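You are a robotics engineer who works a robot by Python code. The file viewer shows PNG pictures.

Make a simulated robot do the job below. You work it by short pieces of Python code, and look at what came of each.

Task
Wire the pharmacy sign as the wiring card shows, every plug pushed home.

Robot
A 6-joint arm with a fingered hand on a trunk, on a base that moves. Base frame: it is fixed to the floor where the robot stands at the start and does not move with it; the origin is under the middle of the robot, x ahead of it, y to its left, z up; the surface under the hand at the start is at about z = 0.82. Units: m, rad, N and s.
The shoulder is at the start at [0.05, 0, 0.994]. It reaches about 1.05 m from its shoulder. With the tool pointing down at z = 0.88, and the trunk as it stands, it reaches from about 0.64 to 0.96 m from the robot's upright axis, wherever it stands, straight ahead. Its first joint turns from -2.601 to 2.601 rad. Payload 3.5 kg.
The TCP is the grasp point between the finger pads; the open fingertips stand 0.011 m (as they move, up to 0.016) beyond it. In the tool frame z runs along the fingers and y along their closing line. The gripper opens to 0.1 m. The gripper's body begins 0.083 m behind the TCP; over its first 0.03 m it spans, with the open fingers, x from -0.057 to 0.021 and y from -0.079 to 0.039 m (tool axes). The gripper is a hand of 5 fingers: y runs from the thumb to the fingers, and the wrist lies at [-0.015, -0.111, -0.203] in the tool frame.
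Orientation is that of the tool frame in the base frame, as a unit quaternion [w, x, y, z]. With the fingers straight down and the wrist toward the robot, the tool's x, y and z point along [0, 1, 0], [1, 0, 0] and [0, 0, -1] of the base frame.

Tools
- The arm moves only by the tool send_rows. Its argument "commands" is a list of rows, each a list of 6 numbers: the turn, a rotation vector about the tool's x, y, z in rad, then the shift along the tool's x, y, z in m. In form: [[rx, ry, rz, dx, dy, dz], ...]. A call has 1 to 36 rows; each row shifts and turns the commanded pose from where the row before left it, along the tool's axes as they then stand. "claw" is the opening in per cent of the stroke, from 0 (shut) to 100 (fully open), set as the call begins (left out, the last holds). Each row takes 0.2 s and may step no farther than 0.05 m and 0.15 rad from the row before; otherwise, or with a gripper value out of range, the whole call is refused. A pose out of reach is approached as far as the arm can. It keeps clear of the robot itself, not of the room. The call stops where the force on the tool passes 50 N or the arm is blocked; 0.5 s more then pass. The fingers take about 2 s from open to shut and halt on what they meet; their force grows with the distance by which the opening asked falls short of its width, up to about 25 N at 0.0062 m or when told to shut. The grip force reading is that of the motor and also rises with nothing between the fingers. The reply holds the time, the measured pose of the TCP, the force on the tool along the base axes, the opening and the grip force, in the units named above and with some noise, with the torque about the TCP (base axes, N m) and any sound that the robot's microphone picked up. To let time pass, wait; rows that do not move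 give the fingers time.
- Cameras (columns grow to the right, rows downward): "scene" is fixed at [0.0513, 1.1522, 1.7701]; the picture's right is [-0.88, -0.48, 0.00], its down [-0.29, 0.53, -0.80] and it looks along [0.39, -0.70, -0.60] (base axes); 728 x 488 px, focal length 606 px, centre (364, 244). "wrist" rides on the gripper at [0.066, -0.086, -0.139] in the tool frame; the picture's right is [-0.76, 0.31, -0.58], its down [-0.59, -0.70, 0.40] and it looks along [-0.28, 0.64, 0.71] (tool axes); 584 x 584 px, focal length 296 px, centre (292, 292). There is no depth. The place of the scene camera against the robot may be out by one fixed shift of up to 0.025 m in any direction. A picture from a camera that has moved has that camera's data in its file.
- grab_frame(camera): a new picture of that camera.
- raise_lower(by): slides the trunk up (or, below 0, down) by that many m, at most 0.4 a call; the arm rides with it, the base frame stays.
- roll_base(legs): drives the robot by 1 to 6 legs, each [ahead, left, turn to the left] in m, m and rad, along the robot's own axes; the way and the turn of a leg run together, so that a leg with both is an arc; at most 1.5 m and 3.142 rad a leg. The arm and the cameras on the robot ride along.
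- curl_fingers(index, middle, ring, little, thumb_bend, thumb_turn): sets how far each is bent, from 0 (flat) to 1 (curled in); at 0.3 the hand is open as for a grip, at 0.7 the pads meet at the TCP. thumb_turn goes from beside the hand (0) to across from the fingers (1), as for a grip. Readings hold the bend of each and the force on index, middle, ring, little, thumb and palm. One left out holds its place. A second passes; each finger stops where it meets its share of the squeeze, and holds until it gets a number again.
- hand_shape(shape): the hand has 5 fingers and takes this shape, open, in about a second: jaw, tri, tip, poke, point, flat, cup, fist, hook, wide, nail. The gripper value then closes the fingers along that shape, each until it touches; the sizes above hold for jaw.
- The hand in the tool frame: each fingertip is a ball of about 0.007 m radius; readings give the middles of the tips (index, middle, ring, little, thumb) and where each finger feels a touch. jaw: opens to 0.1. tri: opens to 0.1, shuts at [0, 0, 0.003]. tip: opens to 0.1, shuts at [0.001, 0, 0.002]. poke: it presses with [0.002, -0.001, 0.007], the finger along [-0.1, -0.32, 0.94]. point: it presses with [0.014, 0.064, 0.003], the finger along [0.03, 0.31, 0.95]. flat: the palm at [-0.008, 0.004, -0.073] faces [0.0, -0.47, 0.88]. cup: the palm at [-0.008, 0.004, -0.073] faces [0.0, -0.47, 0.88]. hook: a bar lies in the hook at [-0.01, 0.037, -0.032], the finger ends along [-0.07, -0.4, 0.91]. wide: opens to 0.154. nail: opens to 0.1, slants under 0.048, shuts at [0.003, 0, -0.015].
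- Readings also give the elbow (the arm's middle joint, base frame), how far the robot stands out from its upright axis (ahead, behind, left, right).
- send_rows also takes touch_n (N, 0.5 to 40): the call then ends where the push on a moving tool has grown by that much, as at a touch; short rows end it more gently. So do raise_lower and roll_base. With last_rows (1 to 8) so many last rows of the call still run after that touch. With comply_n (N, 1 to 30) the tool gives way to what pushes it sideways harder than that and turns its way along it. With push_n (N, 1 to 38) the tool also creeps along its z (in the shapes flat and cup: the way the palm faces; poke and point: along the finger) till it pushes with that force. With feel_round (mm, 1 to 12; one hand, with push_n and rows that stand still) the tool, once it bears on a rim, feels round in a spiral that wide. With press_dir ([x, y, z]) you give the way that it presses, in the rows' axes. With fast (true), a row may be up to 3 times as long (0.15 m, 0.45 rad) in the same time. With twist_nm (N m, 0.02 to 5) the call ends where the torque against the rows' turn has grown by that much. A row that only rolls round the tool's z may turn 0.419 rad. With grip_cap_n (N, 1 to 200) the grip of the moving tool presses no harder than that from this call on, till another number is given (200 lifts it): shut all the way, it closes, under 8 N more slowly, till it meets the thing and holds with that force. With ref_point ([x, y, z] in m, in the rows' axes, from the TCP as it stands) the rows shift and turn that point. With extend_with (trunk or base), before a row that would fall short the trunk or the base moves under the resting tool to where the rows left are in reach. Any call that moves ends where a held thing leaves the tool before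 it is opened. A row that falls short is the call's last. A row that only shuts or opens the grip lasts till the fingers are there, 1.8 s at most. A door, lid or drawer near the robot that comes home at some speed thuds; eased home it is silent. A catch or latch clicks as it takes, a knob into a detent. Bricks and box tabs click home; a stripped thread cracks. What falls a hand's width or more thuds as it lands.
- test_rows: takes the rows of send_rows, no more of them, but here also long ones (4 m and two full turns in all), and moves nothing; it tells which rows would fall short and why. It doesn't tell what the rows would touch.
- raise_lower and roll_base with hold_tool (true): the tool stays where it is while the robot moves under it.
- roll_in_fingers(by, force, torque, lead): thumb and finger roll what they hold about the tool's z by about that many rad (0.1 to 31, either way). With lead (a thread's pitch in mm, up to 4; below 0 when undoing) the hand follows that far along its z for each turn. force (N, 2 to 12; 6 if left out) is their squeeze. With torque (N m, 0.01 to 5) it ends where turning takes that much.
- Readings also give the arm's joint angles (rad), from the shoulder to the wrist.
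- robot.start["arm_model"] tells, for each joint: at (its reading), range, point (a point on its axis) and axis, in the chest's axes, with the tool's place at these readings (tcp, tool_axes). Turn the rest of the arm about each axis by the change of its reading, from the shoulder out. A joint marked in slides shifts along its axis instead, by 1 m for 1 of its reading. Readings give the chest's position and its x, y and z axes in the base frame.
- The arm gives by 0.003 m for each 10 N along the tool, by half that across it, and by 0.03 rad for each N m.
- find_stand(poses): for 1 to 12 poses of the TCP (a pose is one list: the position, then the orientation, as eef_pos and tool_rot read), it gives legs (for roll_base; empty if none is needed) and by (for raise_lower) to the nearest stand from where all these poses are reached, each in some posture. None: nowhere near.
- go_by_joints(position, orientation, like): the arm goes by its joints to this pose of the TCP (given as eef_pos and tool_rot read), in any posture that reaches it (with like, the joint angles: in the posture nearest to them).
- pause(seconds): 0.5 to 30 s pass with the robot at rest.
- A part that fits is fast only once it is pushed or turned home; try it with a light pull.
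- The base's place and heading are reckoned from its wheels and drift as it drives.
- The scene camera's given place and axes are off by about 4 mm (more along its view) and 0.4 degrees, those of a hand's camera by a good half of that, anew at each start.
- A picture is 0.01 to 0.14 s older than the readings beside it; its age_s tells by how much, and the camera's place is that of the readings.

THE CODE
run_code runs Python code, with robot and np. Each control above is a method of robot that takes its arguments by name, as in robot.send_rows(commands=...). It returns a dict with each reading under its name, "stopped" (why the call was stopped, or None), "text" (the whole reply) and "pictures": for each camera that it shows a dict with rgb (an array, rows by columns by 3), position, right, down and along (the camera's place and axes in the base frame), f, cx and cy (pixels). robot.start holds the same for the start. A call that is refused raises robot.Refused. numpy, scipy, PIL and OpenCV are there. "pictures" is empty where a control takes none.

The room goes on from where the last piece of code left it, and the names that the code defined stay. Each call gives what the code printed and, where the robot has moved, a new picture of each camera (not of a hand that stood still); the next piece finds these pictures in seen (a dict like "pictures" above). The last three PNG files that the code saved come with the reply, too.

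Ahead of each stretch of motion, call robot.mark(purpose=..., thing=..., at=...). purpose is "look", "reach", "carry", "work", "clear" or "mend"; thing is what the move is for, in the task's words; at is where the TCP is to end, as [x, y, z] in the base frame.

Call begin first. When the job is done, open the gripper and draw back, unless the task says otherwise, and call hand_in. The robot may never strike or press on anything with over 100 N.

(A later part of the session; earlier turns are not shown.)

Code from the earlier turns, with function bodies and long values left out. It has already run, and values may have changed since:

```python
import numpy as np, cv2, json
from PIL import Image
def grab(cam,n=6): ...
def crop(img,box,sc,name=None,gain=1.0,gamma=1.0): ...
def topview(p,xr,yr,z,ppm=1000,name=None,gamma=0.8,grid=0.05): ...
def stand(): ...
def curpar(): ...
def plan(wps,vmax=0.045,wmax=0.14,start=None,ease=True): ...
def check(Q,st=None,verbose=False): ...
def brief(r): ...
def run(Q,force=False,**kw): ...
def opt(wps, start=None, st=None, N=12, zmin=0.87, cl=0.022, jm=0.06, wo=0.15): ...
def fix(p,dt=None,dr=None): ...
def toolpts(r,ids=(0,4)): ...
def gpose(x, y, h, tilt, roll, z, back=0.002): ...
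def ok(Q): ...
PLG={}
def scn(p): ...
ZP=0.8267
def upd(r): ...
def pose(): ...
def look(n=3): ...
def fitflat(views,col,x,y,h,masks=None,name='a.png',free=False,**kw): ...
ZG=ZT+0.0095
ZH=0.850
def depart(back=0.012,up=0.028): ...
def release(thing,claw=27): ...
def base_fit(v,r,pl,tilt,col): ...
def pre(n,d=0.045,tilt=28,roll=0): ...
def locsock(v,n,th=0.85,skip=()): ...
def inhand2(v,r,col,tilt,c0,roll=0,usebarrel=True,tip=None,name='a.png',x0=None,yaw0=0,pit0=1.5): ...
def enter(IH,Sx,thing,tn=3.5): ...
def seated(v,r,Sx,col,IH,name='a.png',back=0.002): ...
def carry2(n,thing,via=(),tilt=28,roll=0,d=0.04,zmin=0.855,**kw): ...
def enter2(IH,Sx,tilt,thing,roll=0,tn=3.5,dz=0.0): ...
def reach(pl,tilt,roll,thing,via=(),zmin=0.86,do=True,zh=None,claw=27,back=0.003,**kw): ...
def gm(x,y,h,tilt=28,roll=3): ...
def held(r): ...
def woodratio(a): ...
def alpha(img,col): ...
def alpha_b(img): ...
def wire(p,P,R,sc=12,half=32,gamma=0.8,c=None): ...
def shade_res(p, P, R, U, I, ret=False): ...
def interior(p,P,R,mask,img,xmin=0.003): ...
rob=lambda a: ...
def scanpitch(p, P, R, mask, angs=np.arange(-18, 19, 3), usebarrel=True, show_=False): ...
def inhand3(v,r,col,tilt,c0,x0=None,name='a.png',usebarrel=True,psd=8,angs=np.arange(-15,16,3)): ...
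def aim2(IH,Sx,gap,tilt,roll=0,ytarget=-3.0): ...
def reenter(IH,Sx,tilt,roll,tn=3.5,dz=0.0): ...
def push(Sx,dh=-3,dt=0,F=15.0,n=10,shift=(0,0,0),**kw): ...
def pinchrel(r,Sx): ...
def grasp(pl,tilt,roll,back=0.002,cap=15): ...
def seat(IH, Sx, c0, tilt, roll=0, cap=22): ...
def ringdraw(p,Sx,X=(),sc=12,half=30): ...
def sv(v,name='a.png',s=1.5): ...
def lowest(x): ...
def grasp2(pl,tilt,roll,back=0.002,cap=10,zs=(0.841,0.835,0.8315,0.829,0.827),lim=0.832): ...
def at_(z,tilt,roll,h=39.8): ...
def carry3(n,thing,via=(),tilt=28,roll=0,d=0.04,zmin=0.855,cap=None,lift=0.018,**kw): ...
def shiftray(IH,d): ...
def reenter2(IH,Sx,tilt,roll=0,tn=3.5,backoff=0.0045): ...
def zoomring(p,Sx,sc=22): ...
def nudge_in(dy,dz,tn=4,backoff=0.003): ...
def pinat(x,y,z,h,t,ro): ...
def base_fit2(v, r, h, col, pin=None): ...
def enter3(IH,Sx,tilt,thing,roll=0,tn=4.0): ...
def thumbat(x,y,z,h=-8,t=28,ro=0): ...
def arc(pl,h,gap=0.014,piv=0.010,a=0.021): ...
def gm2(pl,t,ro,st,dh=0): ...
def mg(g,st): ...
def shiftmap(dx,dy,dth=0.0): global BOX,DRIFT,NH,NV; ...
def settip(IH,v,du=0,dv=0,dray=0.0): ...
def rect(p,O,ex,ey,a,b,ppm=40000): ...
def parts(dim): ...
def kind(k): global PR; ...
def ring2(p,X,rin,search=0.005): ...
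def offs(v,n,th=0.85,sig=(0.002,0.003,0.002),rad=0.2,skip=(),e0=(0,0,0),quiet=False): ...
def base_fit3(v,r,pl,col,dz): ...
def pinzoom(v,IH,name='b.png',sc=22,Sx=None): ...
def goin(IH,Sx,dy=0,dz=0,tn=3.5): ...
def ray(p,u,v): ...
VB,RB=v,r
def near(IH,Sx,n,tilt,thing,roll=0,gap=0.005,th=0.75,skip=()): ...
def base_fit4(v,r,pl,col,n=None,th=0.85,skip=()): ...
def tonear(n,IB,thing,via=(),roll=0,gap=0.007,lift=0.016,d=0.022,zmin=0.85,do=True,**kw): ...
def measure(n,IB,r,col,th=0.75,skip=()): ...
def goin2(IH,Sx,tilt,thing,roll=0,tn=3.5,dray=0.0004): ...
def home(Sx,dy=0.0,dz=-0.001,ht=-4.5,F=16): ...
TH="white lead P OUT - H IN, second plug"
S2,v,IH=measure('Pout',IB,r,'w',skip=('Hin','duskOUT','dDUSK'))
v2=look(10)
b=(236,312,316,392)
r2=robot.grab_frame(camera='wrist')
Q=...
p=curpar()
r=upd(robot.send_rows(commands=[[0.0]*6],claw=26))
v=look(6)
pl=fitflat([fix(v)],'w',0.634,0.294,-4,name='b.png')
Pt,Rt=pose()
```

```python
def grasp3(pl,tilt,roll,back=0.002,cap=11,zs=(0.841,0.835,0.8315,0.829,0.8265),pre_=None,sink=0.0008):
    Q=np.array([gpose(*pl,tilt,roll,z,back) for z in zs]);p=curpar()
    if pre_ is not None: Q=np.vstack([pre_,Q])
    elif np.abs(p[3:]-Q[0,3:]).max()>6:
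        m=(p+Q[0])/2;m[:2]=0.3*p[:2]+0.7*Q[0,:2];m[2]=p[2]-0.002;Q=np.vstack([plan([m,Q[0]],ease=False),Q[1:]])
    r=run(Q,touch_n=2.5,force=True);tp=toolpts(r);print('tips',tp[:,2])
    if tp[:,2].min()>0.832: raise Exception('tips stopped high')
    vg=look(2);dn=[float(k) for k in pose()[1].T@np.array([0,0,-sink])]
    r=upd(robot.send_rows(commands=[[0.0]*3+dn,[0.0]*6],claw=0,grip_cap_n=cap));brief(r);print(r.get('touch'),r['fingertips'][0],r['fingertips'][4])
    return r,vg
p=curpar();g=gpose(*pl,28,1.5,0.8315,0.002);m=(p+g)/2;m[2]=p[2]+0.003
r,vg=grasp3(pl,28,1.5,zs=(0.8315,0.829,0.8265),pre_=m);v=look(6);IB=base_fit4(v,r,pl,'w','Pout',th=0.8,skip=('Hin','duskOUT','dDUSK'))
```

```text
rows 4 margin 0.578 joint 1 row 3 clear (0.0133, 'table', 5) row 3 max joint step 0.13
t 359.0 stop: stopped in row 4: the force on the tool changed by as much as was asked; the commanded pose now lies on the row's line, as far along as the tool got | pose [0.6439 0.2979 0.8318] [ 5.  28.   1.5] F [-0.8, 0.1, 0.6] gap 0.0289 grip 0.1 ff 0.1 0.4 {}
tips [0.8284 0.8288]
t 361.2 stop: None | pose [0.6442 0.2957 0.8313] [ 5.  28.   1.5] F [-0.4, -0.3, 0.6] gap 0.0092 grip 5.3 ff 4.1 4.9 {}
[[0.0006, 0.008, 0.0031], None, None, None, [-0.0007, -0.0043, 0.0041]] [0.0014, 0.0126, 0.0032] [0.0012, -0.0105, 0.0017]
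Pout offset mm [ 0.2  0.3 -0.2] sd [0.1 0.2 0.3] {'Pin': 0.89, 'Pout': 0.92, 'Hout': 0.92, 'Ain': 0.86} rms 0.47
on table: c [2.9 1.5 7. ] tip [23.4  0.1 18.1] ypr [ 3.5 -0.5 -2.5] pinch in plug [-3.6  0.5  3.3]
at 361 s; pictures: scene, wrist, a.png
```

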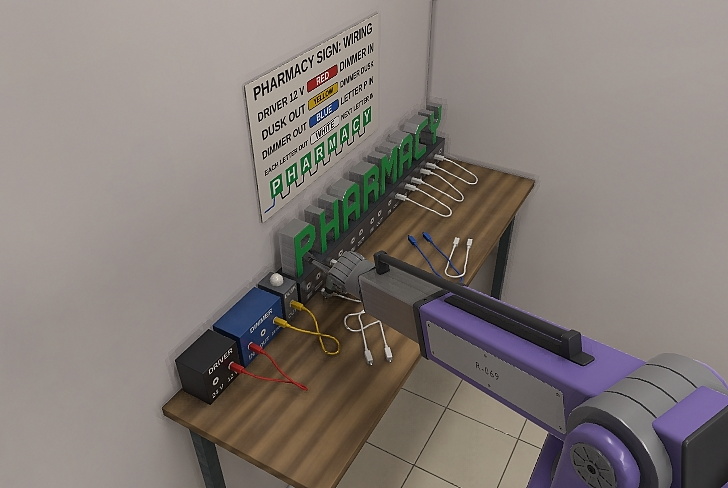

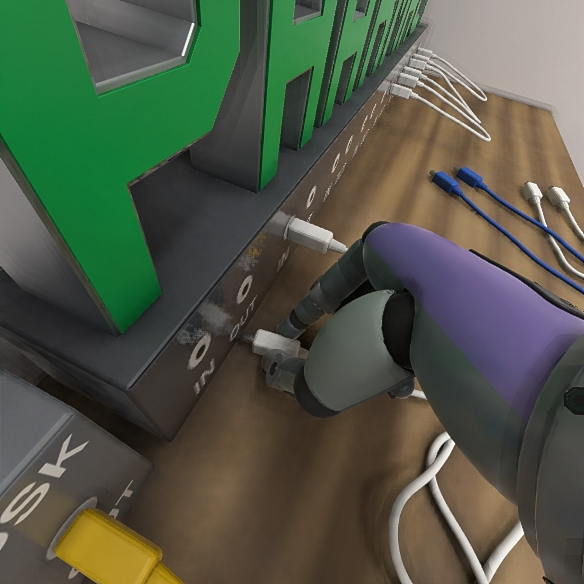

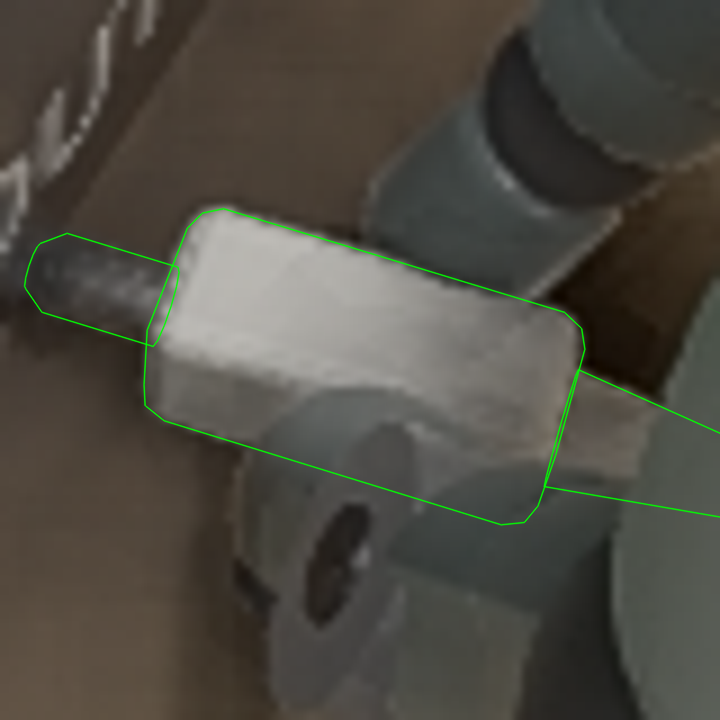

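```python
IB['x'][3]=1.5
r=tonear('Pout',IB,TH,via=[[0.637,0.296,0.845,1,28,1]],d=0.012,lift=0.002,zmin=0.83)
S2,v,IH=measure('Pout',IB,r,'w',skip=('Hin','duskOUT','dDUSK'))
```

```text
rows 7 margin 0.617 joint 1 row 0 clear (0.0244, 'base', 2) row 0 max joint step 0.14
rows 8 margin 0.585 joint 1 row 0 clear (0.0179, 'table', 5) row 0 max joint step 0.14
t 363.1 stop: None | pose [0.6374 0.2962 0.8687] [-5.2 27.8  0.1] F [-0.7, 0.8, -0.4] gap 0.0089 grip 4.9 ff 3.9 4.1 {}
[[0.0009, 0.0082, 0.0027], None, None, None, [0.0011, -0.0042, 0.0029]] [0.0014, 0.0126, 0.0032] [0.0012, -0.0105, 0.0017]
Pout offset mm [ 1.  -0.5 -0.2] sd [0.2 0.4 0.9] {'Pin': 0.93, 'Pout': 0.91} rms 0.24
in hand c [2.9 1.1 7.2] ypr [ 3.1 -0.4 -1.4] contacts [[-4.3, -6.9, 2.8], [-3.4, 5.4, 3.1]] tip [23.4 -0.1 18.3]
scan {-15: np.float64(15.4), -12: np.float64(11.5), -9: np.float64(7.8), -6: np.float64(4.8), -3: np.float64(1.5), 0: np.float64(0.0), 3: np.float64(0.1), 6: np.float64(1.6), 9: np.float64(4.0), 12: np.float64(8.9), 15: np.float64(18.2)}
  final c [2.9 1.2 7.2] ypr [ 4.4  1.3 -1.7] pitch sd 2.3 tip [23.7 -0.6 17.6]
tip-socket mm [-6.7  1.1  1.1]
at 363 s; pictures: scene, wrist, a.png, b.png
```

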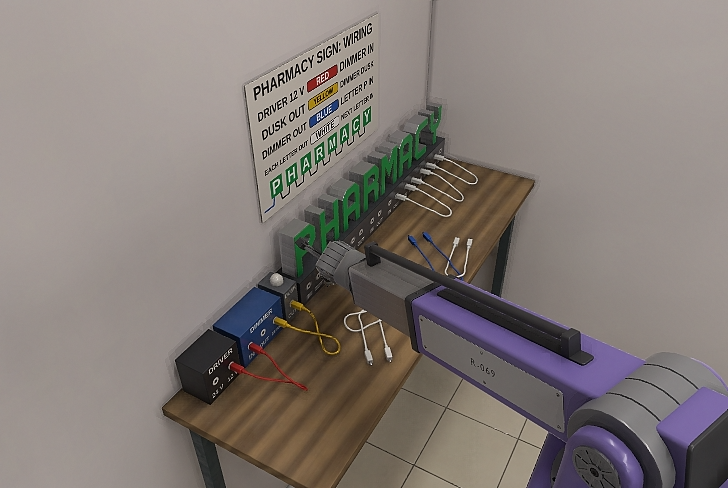

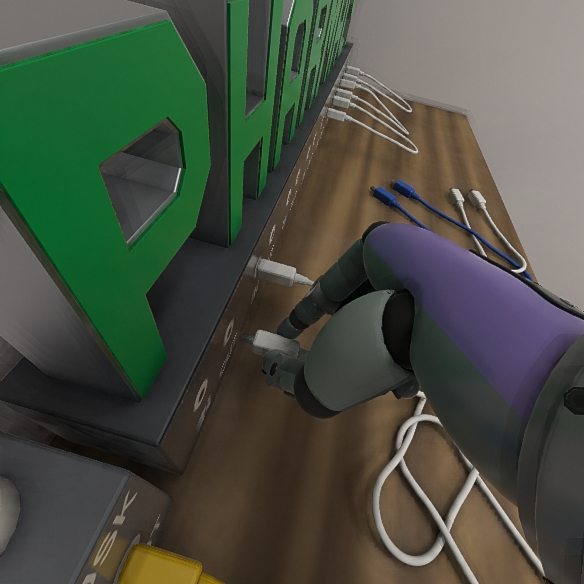

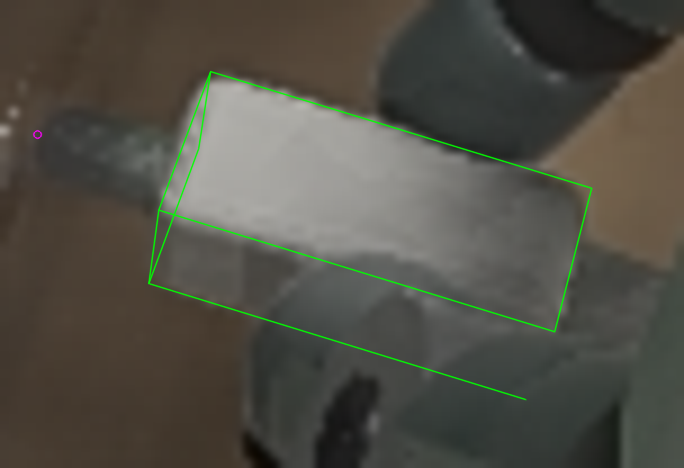

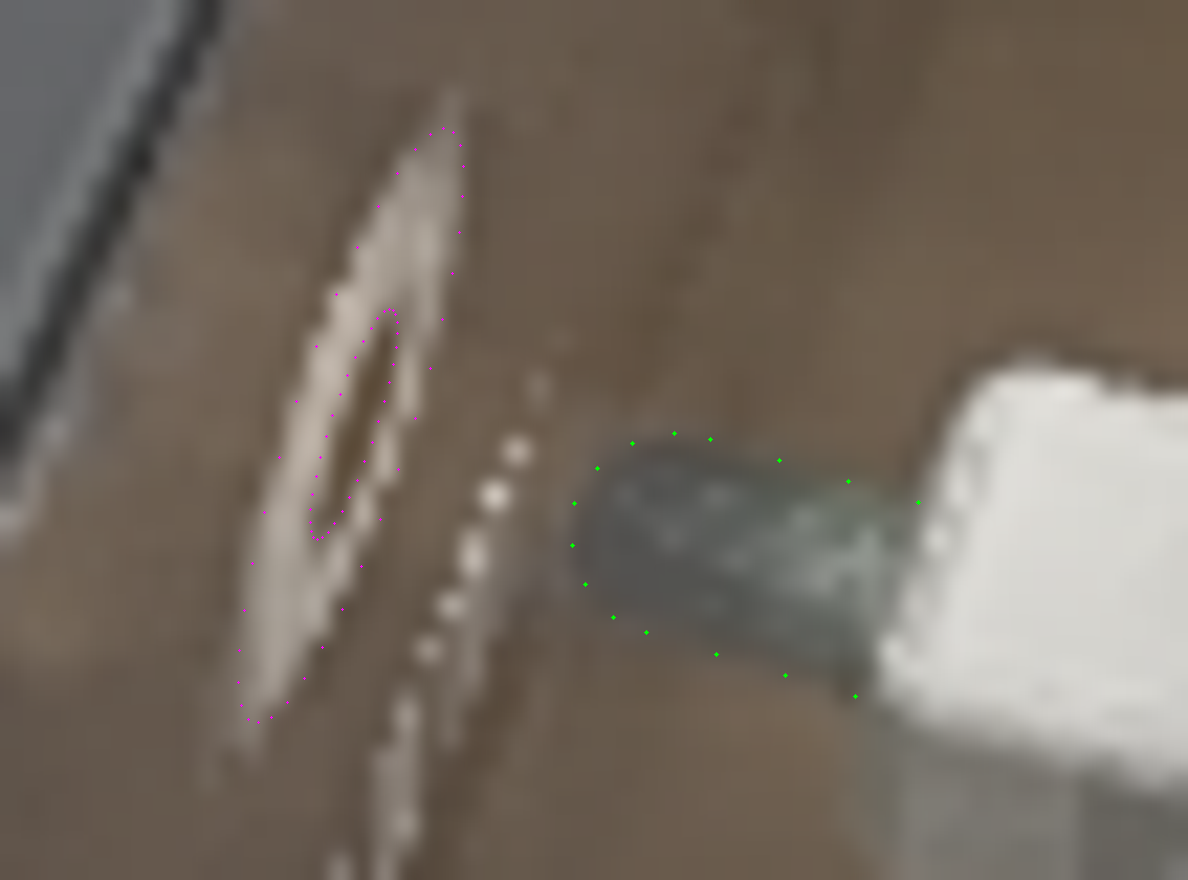

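```python
IH['x'][3]=2.5;Sx=S2;r,v=goin2(IH,Sx,28,"white lead's plug into P OUT",dray=0.0004)
```

```text
rows 5 margin 0.641 joint 1 row 0 clear (0.0157, 'base', 2) row 4 max joint step 0.00
t 364.8 stop: stopped in row 5: the force on the tool changed by as much as was asked; the commanded pose now lies on the row's line, as far along as the tool got | pose [0.6475 0.293  0.8686] [-6.  27.  -0.3] F [0.8, 0.7, -0.2] gap 0.0049 grip 7.7 ff 6.2 6.2 {}
tip-socket mm [ 2.2 -0.8  0.1] None
pinch-socket mm [-23.8   0.3   4.1]
[[0.0023, 0.0073, 0.0022], None, None, None, [0.0023, -0.0048, 0.0029]] [0.0019, 0.0101, 0.0014] [0.0028, -0.0087, 0.0035]
at 365 s; pictures: scene, wrist, a.png
```

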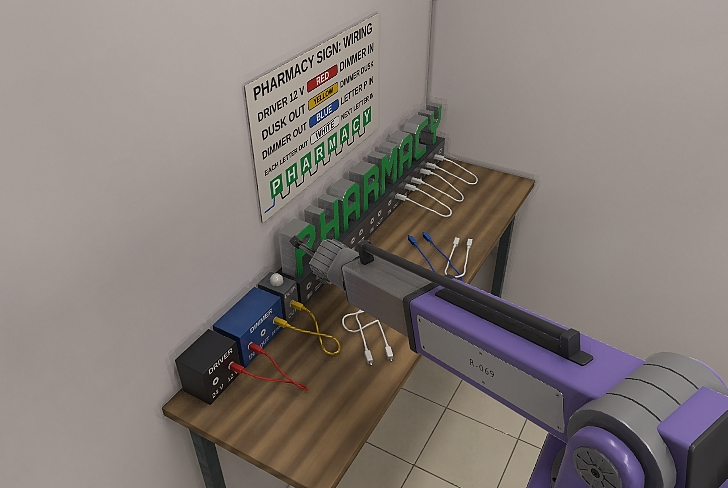

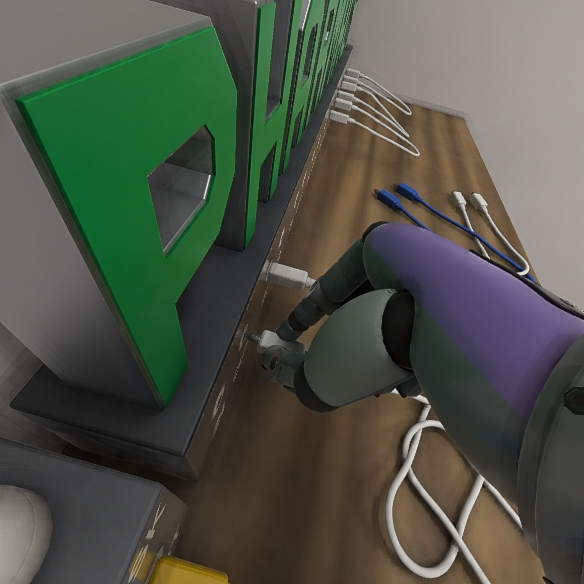

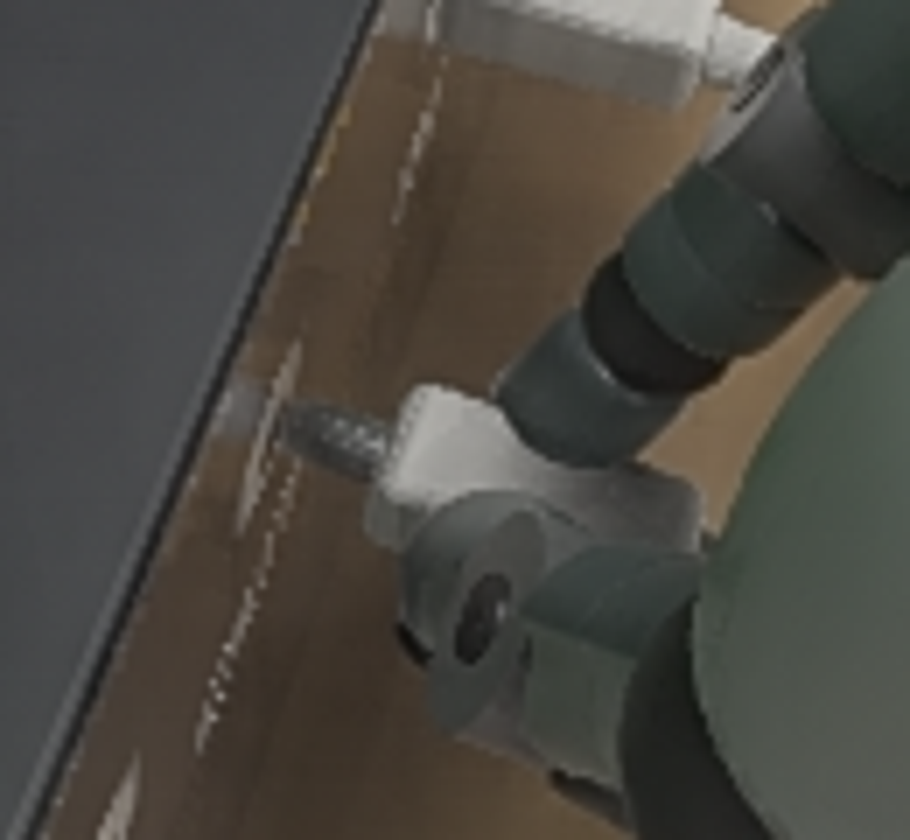

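```python
IB2=dict(IB);IB2['x']=np.r_[IH['x'][:3]+[-0.0026,0,-0.0014],0,0,-3]
S2,v,IH2=measure('Pout',IB2,r,'w',skip=('Hin','duskOUT','dDUSK'),th=0.6)
```

```text
Pout offset mm [ 0.3 -1.   0.3] sd [0.1 0.3 0.6] {'Pin': 0.86, 'Pout': 0.77, 'Hout': 0.72} rms 0.29
in hand c [-0.1  1.7  5.7] ypr [-0.4  1.4 -2.9] contacts [[0.6, -5.8, 4.0], [0.9, 6.3, 3.9]] tip [20.7  1.8 16.1]
scan {-15: np.float64(18.7), -12: np.float64(17.2), -9: np.float64(13.7), -6: np.float64(7.8), -3: np.float64(2.6), 0: np.float64(0.0), 3: np.float64(1.1), 6: np.float64(4.8), 9: np.float64(6.4), 12: np.float64(5.9), 15: np.float64(7.9)}
  final c [-0.2  1.6  5.7] ypr [-0.4  2.2 -3. ] pitch sd 1.9 tip [20.8  1.8 15.9]
tip-socket mm [-0.7 -2.2  0.2]
at 365 s; pictures: a.png, b.png
```

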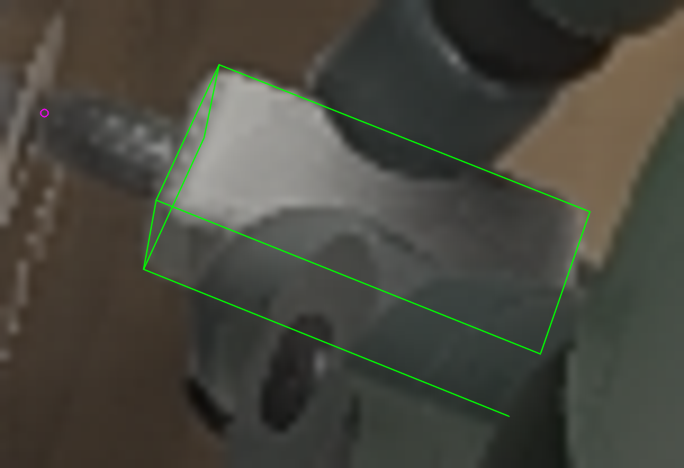

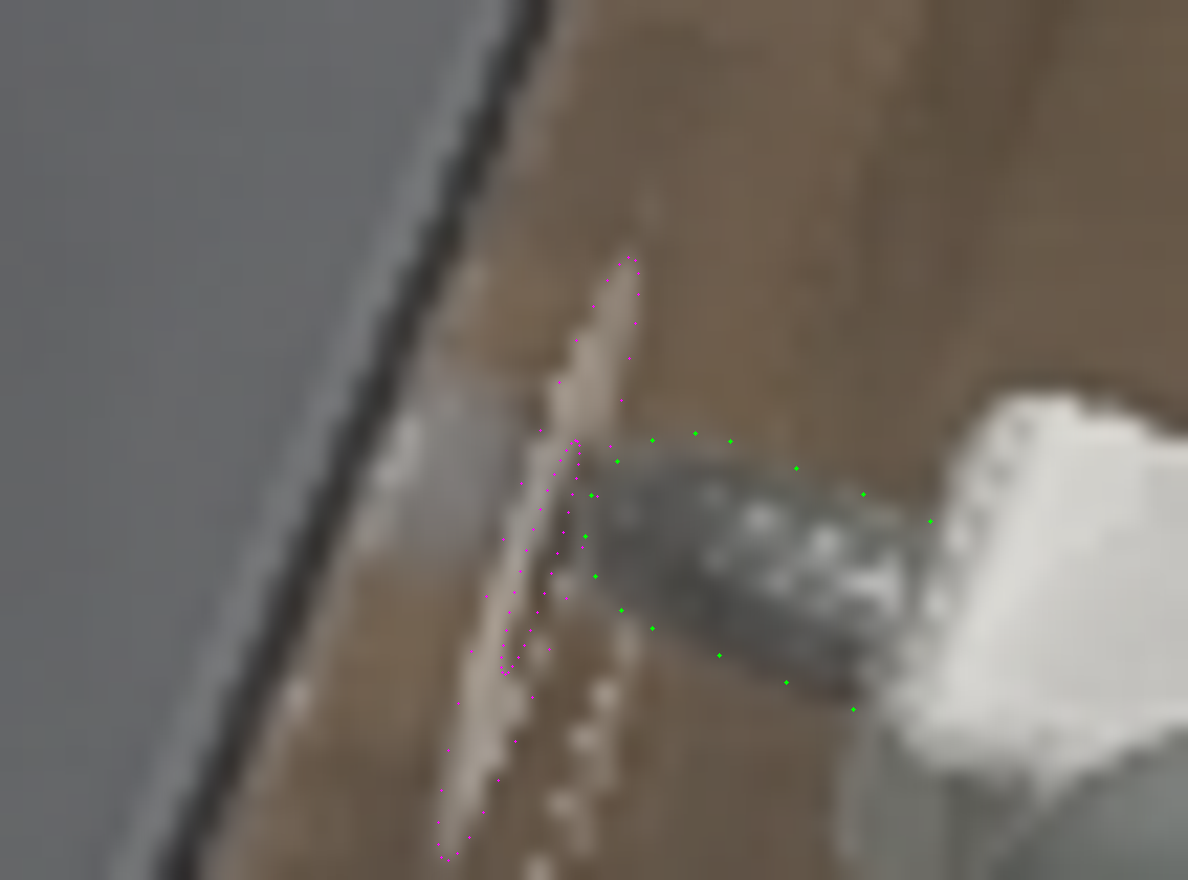

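```python
Sx=S2;robot.mark(purpose="mend",thing="white lead's plug into P OUT",at=[float(k) for k in curpar()[:3]+[0.01,0.002,-0.001]])
r,v=nudge_in(0.0019,-0.0008,tn=3.0,backoff=0.001);pinchrel(r,Sx);print(r['touch'],r['fingertips'][0],r['fingertips'][4])
crop(v['rgb'],(205,275,335,395),7,name='a.png',gamma=0.8)
```

```text
rows 5 margin 0.640 joint 1 row 1 clear (0.0135, 'base', 2) row 4 max joint step 0.00
t 366.5 stop: stopped in row 5: the force on the tool changed by as much as was asked; the commanded pose now lies on the row's line, as far along as the tool got | pose [0.6516 0.2961 0.8686] [-6.  27.  -0.3] F [-0.2, 0.3, -0.6] gap 0.0065 grip 7.1 ff 6.3 6.5 {}
advance mm [ 4.5  2.8 -1.5]
pinch-socket mm [-19.7   3.7   1.5]
[[0.0014, 0.0067, 0.0024], None, None, None, [0.0005, -0.0044, 0.0027]] [0.0012, 0.0104, 0.0014] [0.0021, -0.0082, 0.0035]
at 366 s; pictures: scene, wrist, a.png
```

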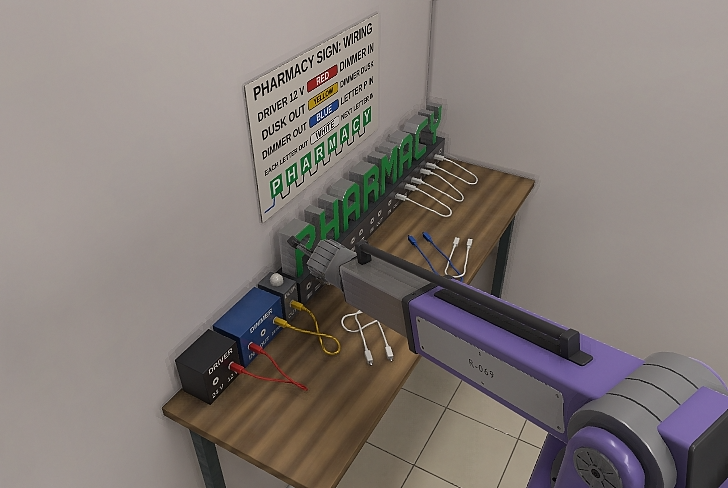

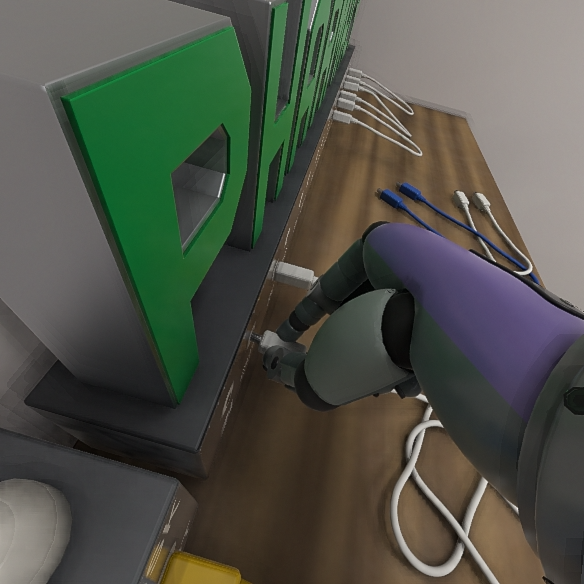

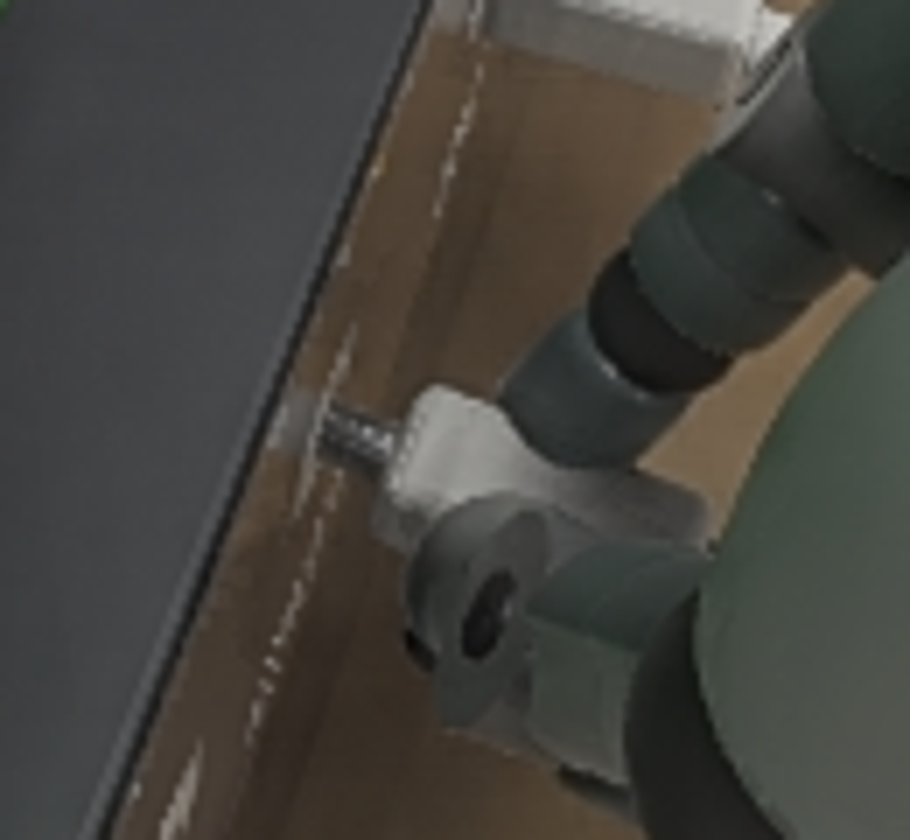

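```python
robot.mark(purpose="work",thing="white lead's plug into P OUT",at=[float(k) for k in curpar()[:3]+[0.007,-0.001,0]])
r,v,m=home(Sx,dy=-0.0017,dz=0.0,ht=-5.5)
```

```text
rows 10 margin 0.642 joint 1 row 0 clear (0.0172, 'base', 2) row 1 max joint step 0.00
t 368.7 stop: None | pose [0.6608 0.2938 0.8696] [-5.6 26.8 -0.4] F [-9.5, 0.3, 2.4] gap 0.0022 grip 22.7 ff 19.6 20.3 {'mean force': [-11.1, 0.08, 1.51], 'heard': 'snap'}
pinch-socket mm [-12.3   1.3   4.4]
[[0.0009, 0.0074, 0.0017], None, None, None, [0.0004, -0.0046, 0.0019]] [0.0012, 0.0104, 0.0014] [-0.0014, -0.0067, 0.0024]
at 369 s; pictures: scene, wrist, a.png
```

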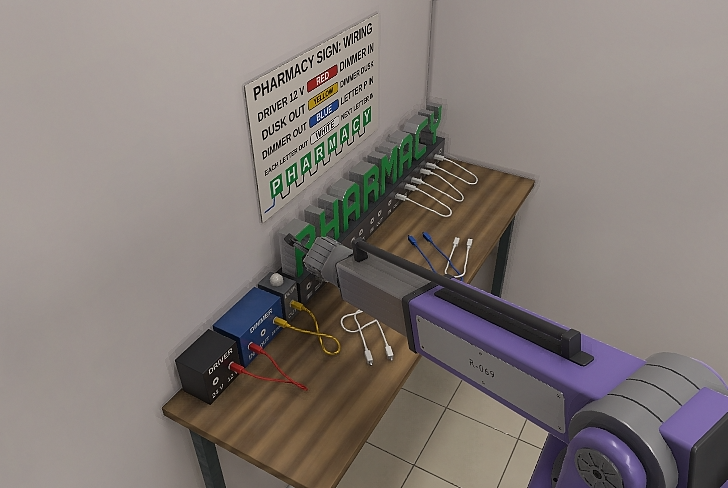

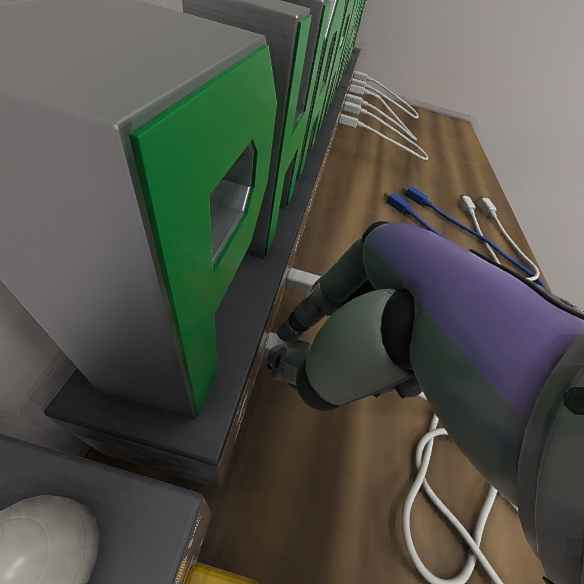

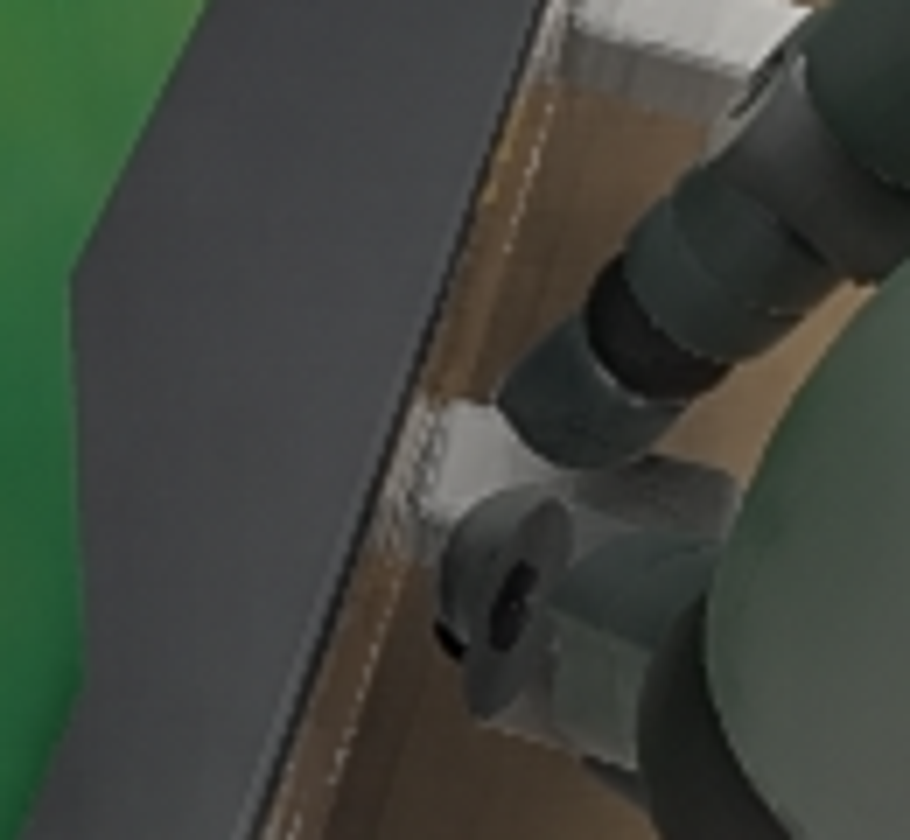

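```python
r=release("white lead P OUT - H IN",claw=27)
TH="white lead A OUT - R IN, first plug"
g=np.array([0.485,0.385,0.915,95,26,2.])
Q=opt([[0.60,0.31,0.912,15,27,1],g],zmin=0.89);check(Q);ok(Q)
robot.mark(purpose="reach",thing=TH,at=[0.474,0.414,0.832])
r=run(Q);vpre=look(8)
r=robot.roll_base(legs=[[-0.003,-0.29,0.012]],hold_tool=True);upd(r);print(r['stopped'],stand(),curpar());v=look(8);sv(v)
```

```text
t 372.2 stop: None | pose [0.6517 0.2935 0.8936] [-5.6 26.6 -0.4] F [-0.4, 0.8, -0.3] gap 0.0295 grip 0.0 ff 0.0 0.0 {}
rows 14 margin 0.305 joint 3 row 6 clear (0.0378, 'letters', 1) row 0 max joint step 0.31
rows 14 margin 0.305 joint 3 row 6 clear (0.0378, 'letters', 1) row 0 max joint step 0.31
t 375.3 stop: None | pose [0.4852 0.3846 0.9142] [95.1 26.2  1.4] F [-0.5, 0.2, -0.1] gap 0.0295 grip 0.1 ff 0.1 0.1 {}
None (-0.0666, 0.5247, np.float64(-0.0074998593797459025), 1.2119) [ 0.4865  0.3838  0.9138 94.7872 25.997   1.6408]
at 379 s; pictures: scene, wrist, a.png
```

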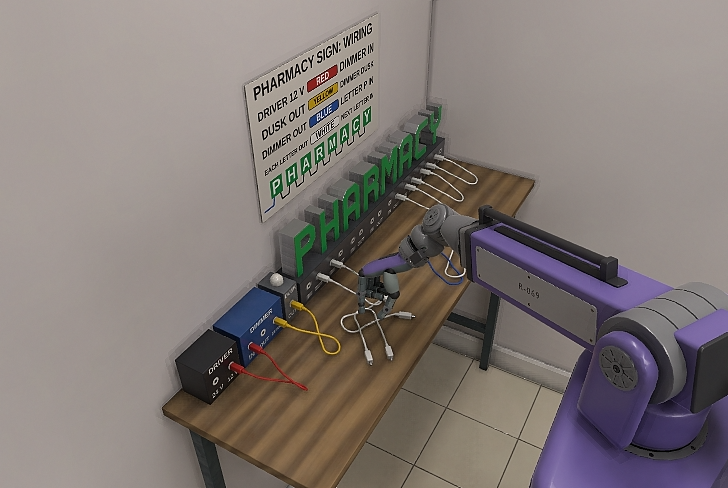

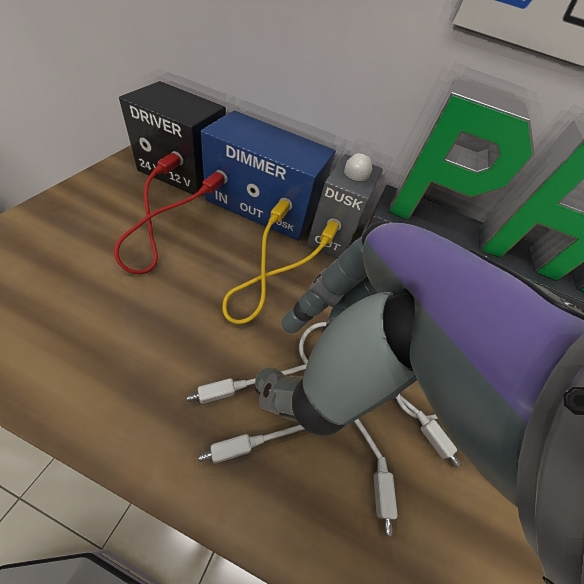

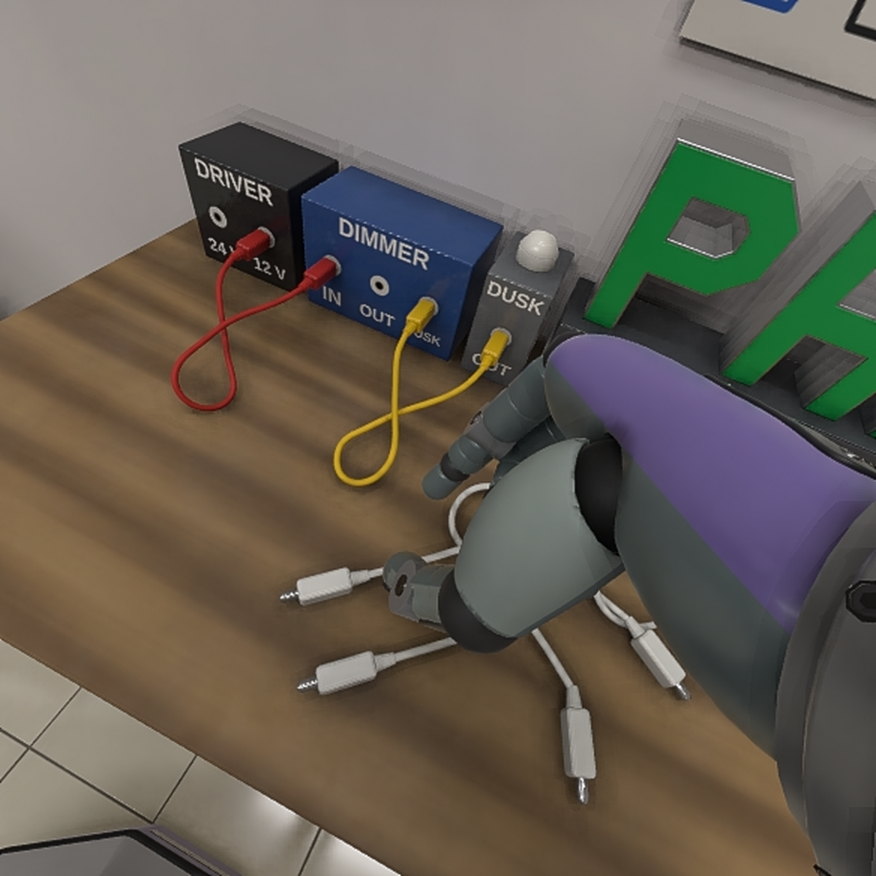

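```python
print(r['text'])
for k in ('WD1','WD2','WE1','WE2'):
    a_=fitflat([fix(vpre)],'w',*PLG[k],name=None);b_=fitflat([fix(v)],'w',*a_,name=None);print(k,np.round((b_-a_)*[1000,1000,1],1));PLG[k]=a_
print(offs(vpre,'dOUT',skip=('dIN','12V','dDUSK','duskOUT')),offs(v,'dOUT',skip=('dIN','12V','dDUSK','duskOUT')))
```

```text
clock: 379.0
eef_pos: [0.4865, 0.3838, 0.9138]
tool_rot: [-0.175, 0.662, 0.715, 0.142]
ft_force: [0.3, -0.5, -0.5]
torque: [0.01, 0.0, -0.03]
finger_gap: 0.0295
grasp_force: 0.0
shape: tip
bend: [0.58, 0.91, 0.94, 0.96, 0.59, 1.0]
finger forces: [0.0, 0.0, 0.0, 0.0, 0.0, 0.0]
fingertips: [[0.0004, 0.0201, 0.0041], [-0.0084, -0.0119, -0.033], [-0.0231, -0.0164, -0.0412], [-0.0326, -0.0154, -0.0488], [0.0004, -0.0218, 0.0038]]
joint angles: [0.553, 1.326, 0.0, 0.012, 0.77, -1.133, -0.754]
elbow: [0.3086, 0.3215, 1.1167]
trunk travel left (down, up): [-0.707, 0.003]
robot x, y, heading: [-0.0669, 0.5244, -0.004]
stands out: [0.601, 0.337, 0.31, 0.312]
chest position: [-0.0666, 0.5247, 1.2119]
chest axes: [[1.0, -0.0075, -0.0004], [0.0075, 1.0, -0.0001], [0.0004, 0.0001, 1.0]]
cut short: leg 1
flat [0.4703 0.4227 0.8267] [132.2   0.   -0.2]
flat [0.4705 0.4215 0.8267] [132.3   0.   -0.2]
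WD1 [ 0.2 -1.2  0.1]
flat [0.4391 0.3915 0.8267] [130.8  -0.   -0.9]
flat [0.4394 0.3902 0.8267] [130.9  -0.   -1. ]
WD2 [ 0.3 -1.4  0.1]
flat [0.4592 0.2772 0.8267] [198.1   0.    0.5]
flat [0.4597 0.2757 0.8267] [198.4   0.    0.4]
WE1 [ 0.5 -1.5  0.3]
flat [0.513  0.2365 0.8267] [238.8   0.    0. ]
flat [0.5173 0.2404 0.8267] [234.3  -0.   -0. ]
WE2 [ 4.2  3.9 -4.6]
dOUT offset mm [-0.3  0.4  0.3] sd [0.9 0.5 0.7] {'24V': 0.98, 'dOUT': 0.99} rms 0.12
dOUT offset mm [-0.5 -0.4  0.8] sd [0.9 0.5 0.7] {'24V': 0.98, 'dOUT': 0.99} rms 0.30
[-0.0003  0.0004  0.0003] [-0.0005 -0.0004  0.0008]
at 379 s; pictures: none, as the robot has not moved
```

```python
shiftmap(0.0002,-0.0012)
for k in ('WD1','WD2','WE1','WE2','WF1','WF2','B1','B2'): print(k,np.round(PLG[k],3),' | '.join(gm(*PLG[k],t,2) for t in (28,25,22,15)))
for n in ('Min','Rin','Hout','dOUT','Pin'): print(n,mg(pre(n,-0.009),stand()),mg(pre(n,0.03),stand()))
S=scn(grab('scene',10));topview(S,(0.40,0.68),(0.19,0.50),ZP,3000,'b.png');
```

```text
WD1 [  0.47    0.422 132.199]  0.09  0.07/2 c0.017 |  0.12  0.10/2 c0.019 |  0.16  0.14/2 c0.021 |  0.25  0.23/2 c0.026
WD2 [  0.439   0.39  130.819]  0.05  0.03/2 c0.017 |  0.08  0.06/2 c0.019 |  0.12  0.10/2 c0.021 |  0.21  0.19/2 c0.026
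WE1 [  0.459   0.276 198.088] -0.02 -0.05/5 c0.017 |  0.01 -0.02/5 c0.019 |  0.04  0.01/5 c0.021 |  0.10  0.07/5 c0.026
WE2 [  0.513   0.235 238.831]  0.01 -0.02/5 c-0.029 |  0.02 -0.01/5 c-0.024 |  0.03  0.00/5 c-0.018 |  0.04  0.02/5 c-0.002
WF1 [  0.462  -0.031 -80.824]  0.35  0.37/6 c0.017 |  0.35  0.37/3 c0.019 |  0.32  0.34/3 c0.021 |  0.25  0.27/3 c0.026
WF2 [  0.43   -0.042 -76.646]  0.43  0.45/6 c0.017 |  0.48  0.50/6 c0.019 |  0.45  0.48/3 c0.021 |  0.38  0.40/3 c0.026
B1 [  0.563   0.016 -37.845]  0.60  0.63/3 c0.017 |  0.57  0.59/3 c0.019 |  0.53  0.55/3 c0.021 |  0.43  0.45/3 c0.026
B2 [  0.536  -0.016 -35.017]  0.60  0.63/1 c0.017 |  0.61  0.64/3 c0.019 |  0.57  0.60/3 c0.021 |  0.47  0.50/3 c0.026
Min  0.30/3  0.44/3
Rin  0.58/3  0.65/1
Hout  0.63/1  0.56/3
dOUT  0.59/3  0.41/3
Pin  0.57/3  0.39/3
at 379 s; pictures: b.png
```

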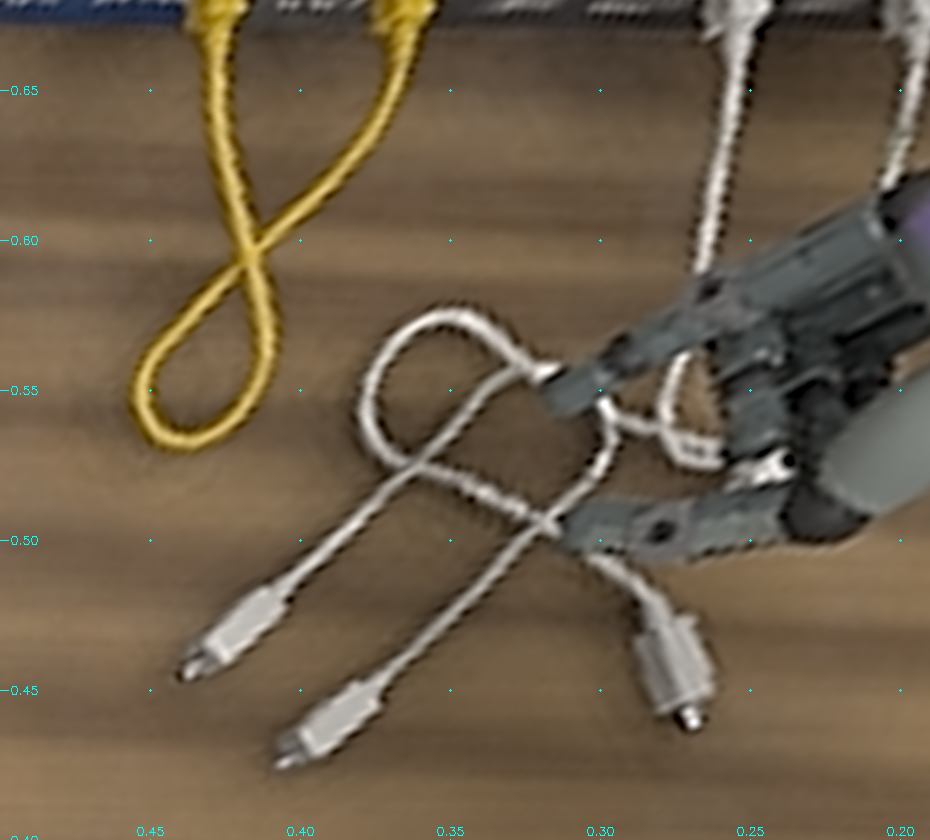

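```python
pl=PLG['WD1'].copy();g=gpose(*pl,27,2,ZH,0.002);g2=g+[0,0,0.014,0,0,0]
Q=np.vstack([opt([g2],zmin=0.86,jm=0.04),g]);check(Q);ok(Q)
robot.mark(purpose="reach",thing=TH,at=[float(k) for k in gpose(*pl,27,2,ZG)[:3]])
r=run(Q,claw=27);v=look(6);pl=fitflat([fix(v)],'w',*pl,name='b.png');sv(v)
```

```text
rows 7 margin 0.066 joint 2 row 5 clear (0.0374, 'table', 5) row 6 max joint step 0.10
rows 7 margin 0.066 joint 2 row 5 clear (0.0374, 'table', 5) row 6 max joint step 0.10
t 380.8 stop: None | pose [0.4733 0.4185 0.8516] [132.1  27.    2. ] F [0.0, -0.5, -1.1] gap 0.0295 grip 0.0 ff 0.0 0.0 {}
flat [0.4693 0.4198 0.8267] [132.1  -0.   -0. ]
at 381 s; pictures: scene, wrist, b.png, a.png
```

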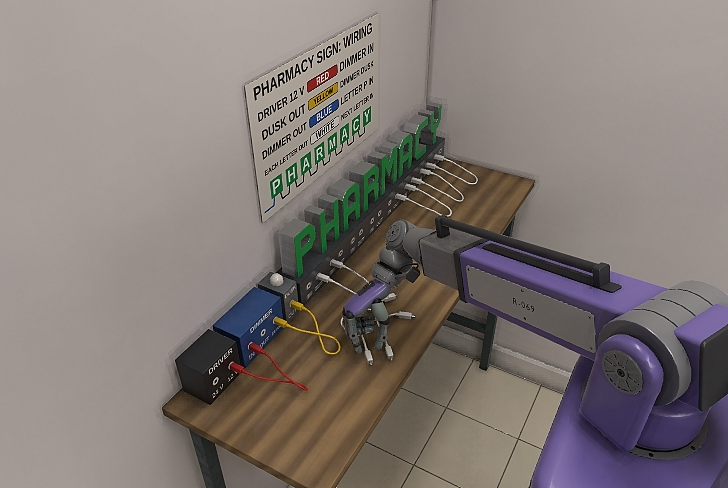

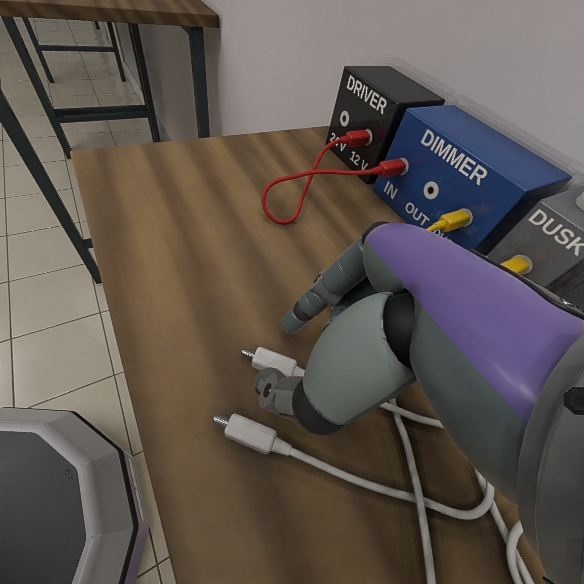

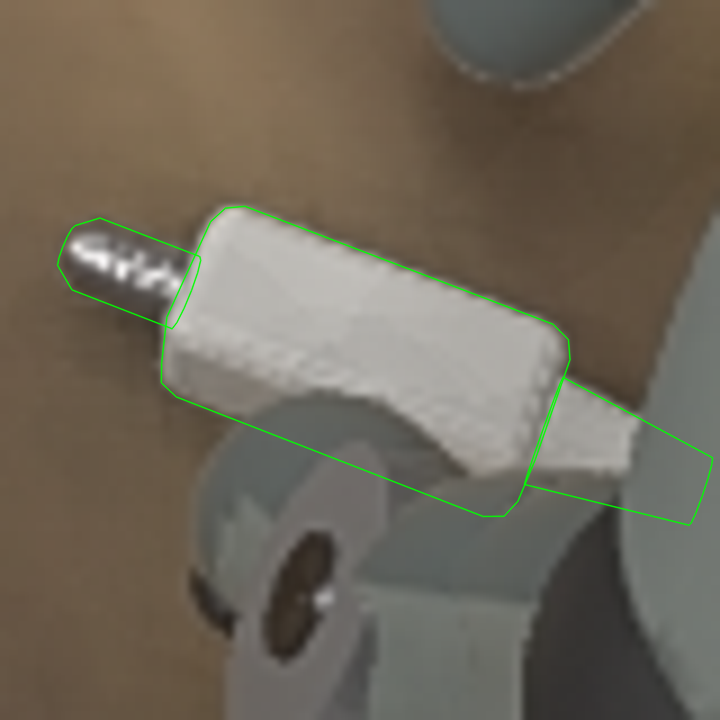

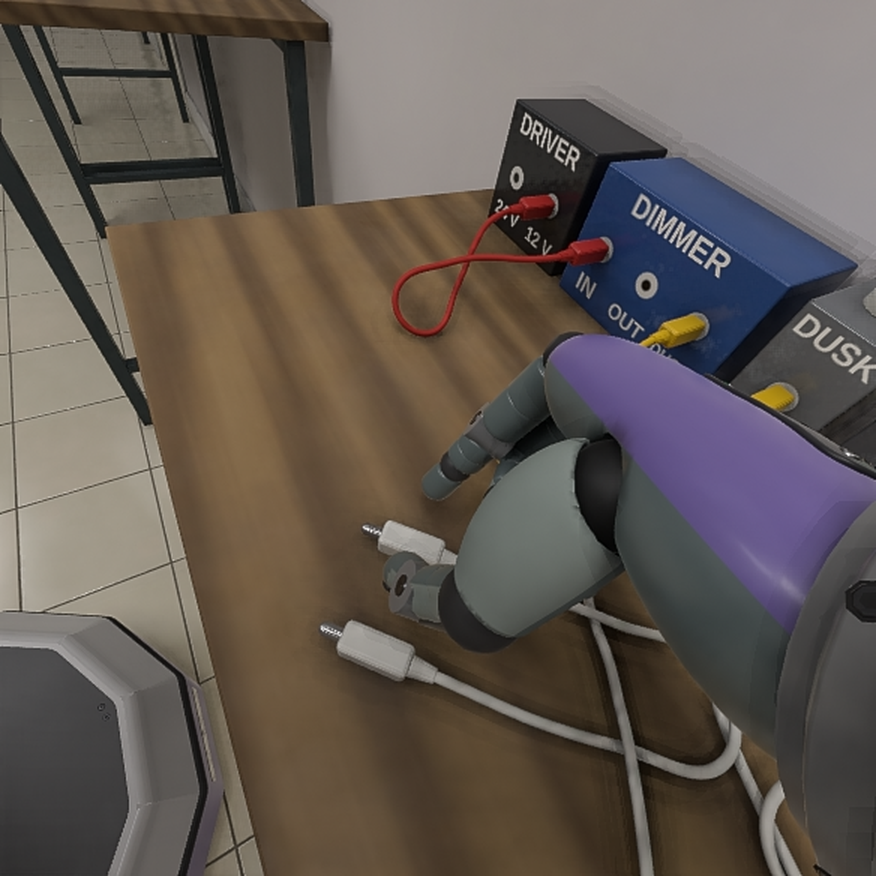

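```python
r,vg=grasp3(pl,27,1.5,sink=0.0005);v=look(6);IB=base_fit4(v,r,pl,'w')
print(offs(v,'dOUT',skip=('dIN','12V','dDUSK','duskOUT')))
```

```text
rows 5 margin 0.086 joint 2 row 0 clear (0.0141, 'table', 5) row 4 max joint step 0.01
t 382.7 stop: stopped in row 5: the force on the tool changed by as much as was asked; the commanded pose now lies on the row's line, as far along as the tool got | pose [0.4713 0.4178 0.8327] [132.3  27.    1.5] F [-0.1, -0.3, -0.4] gap 0.03 grip 0.0 ff 0.0 0.0 {}
tips [0.8287 0.8301]
t 385.0 stop: None | pose [0.4712 0.4173 0.8324] [132.3  27.    1.5] F [0.6, -0.3, -0.7] gap 0.0088 grip 5.2 ff 4.0 3.9 {}
[[0.0013, 0.0078, 0.0031], None, None, None, [0.0007, -0.0043, 0.0032]] [0.0013, 0.0132, 0.0027] [0.0009, -0.0106, 0.0017]
on table: c [1.4 1.7 6.4] tip [22.   0.2 17.1] ypr [ 3.8 -0.4 -6.8] pinch in plug [-2.1  0.2  3.6]
dOUT offset mm [-1.3  0.2  0. ] sd [1.  0.6 0.5] {'24V': 0.98, 'dOUT': 0.98} rms 0.32
[-0.0013  0.0002  0.    ]
at 385 s; pictures: scene, wrist, a.png
```

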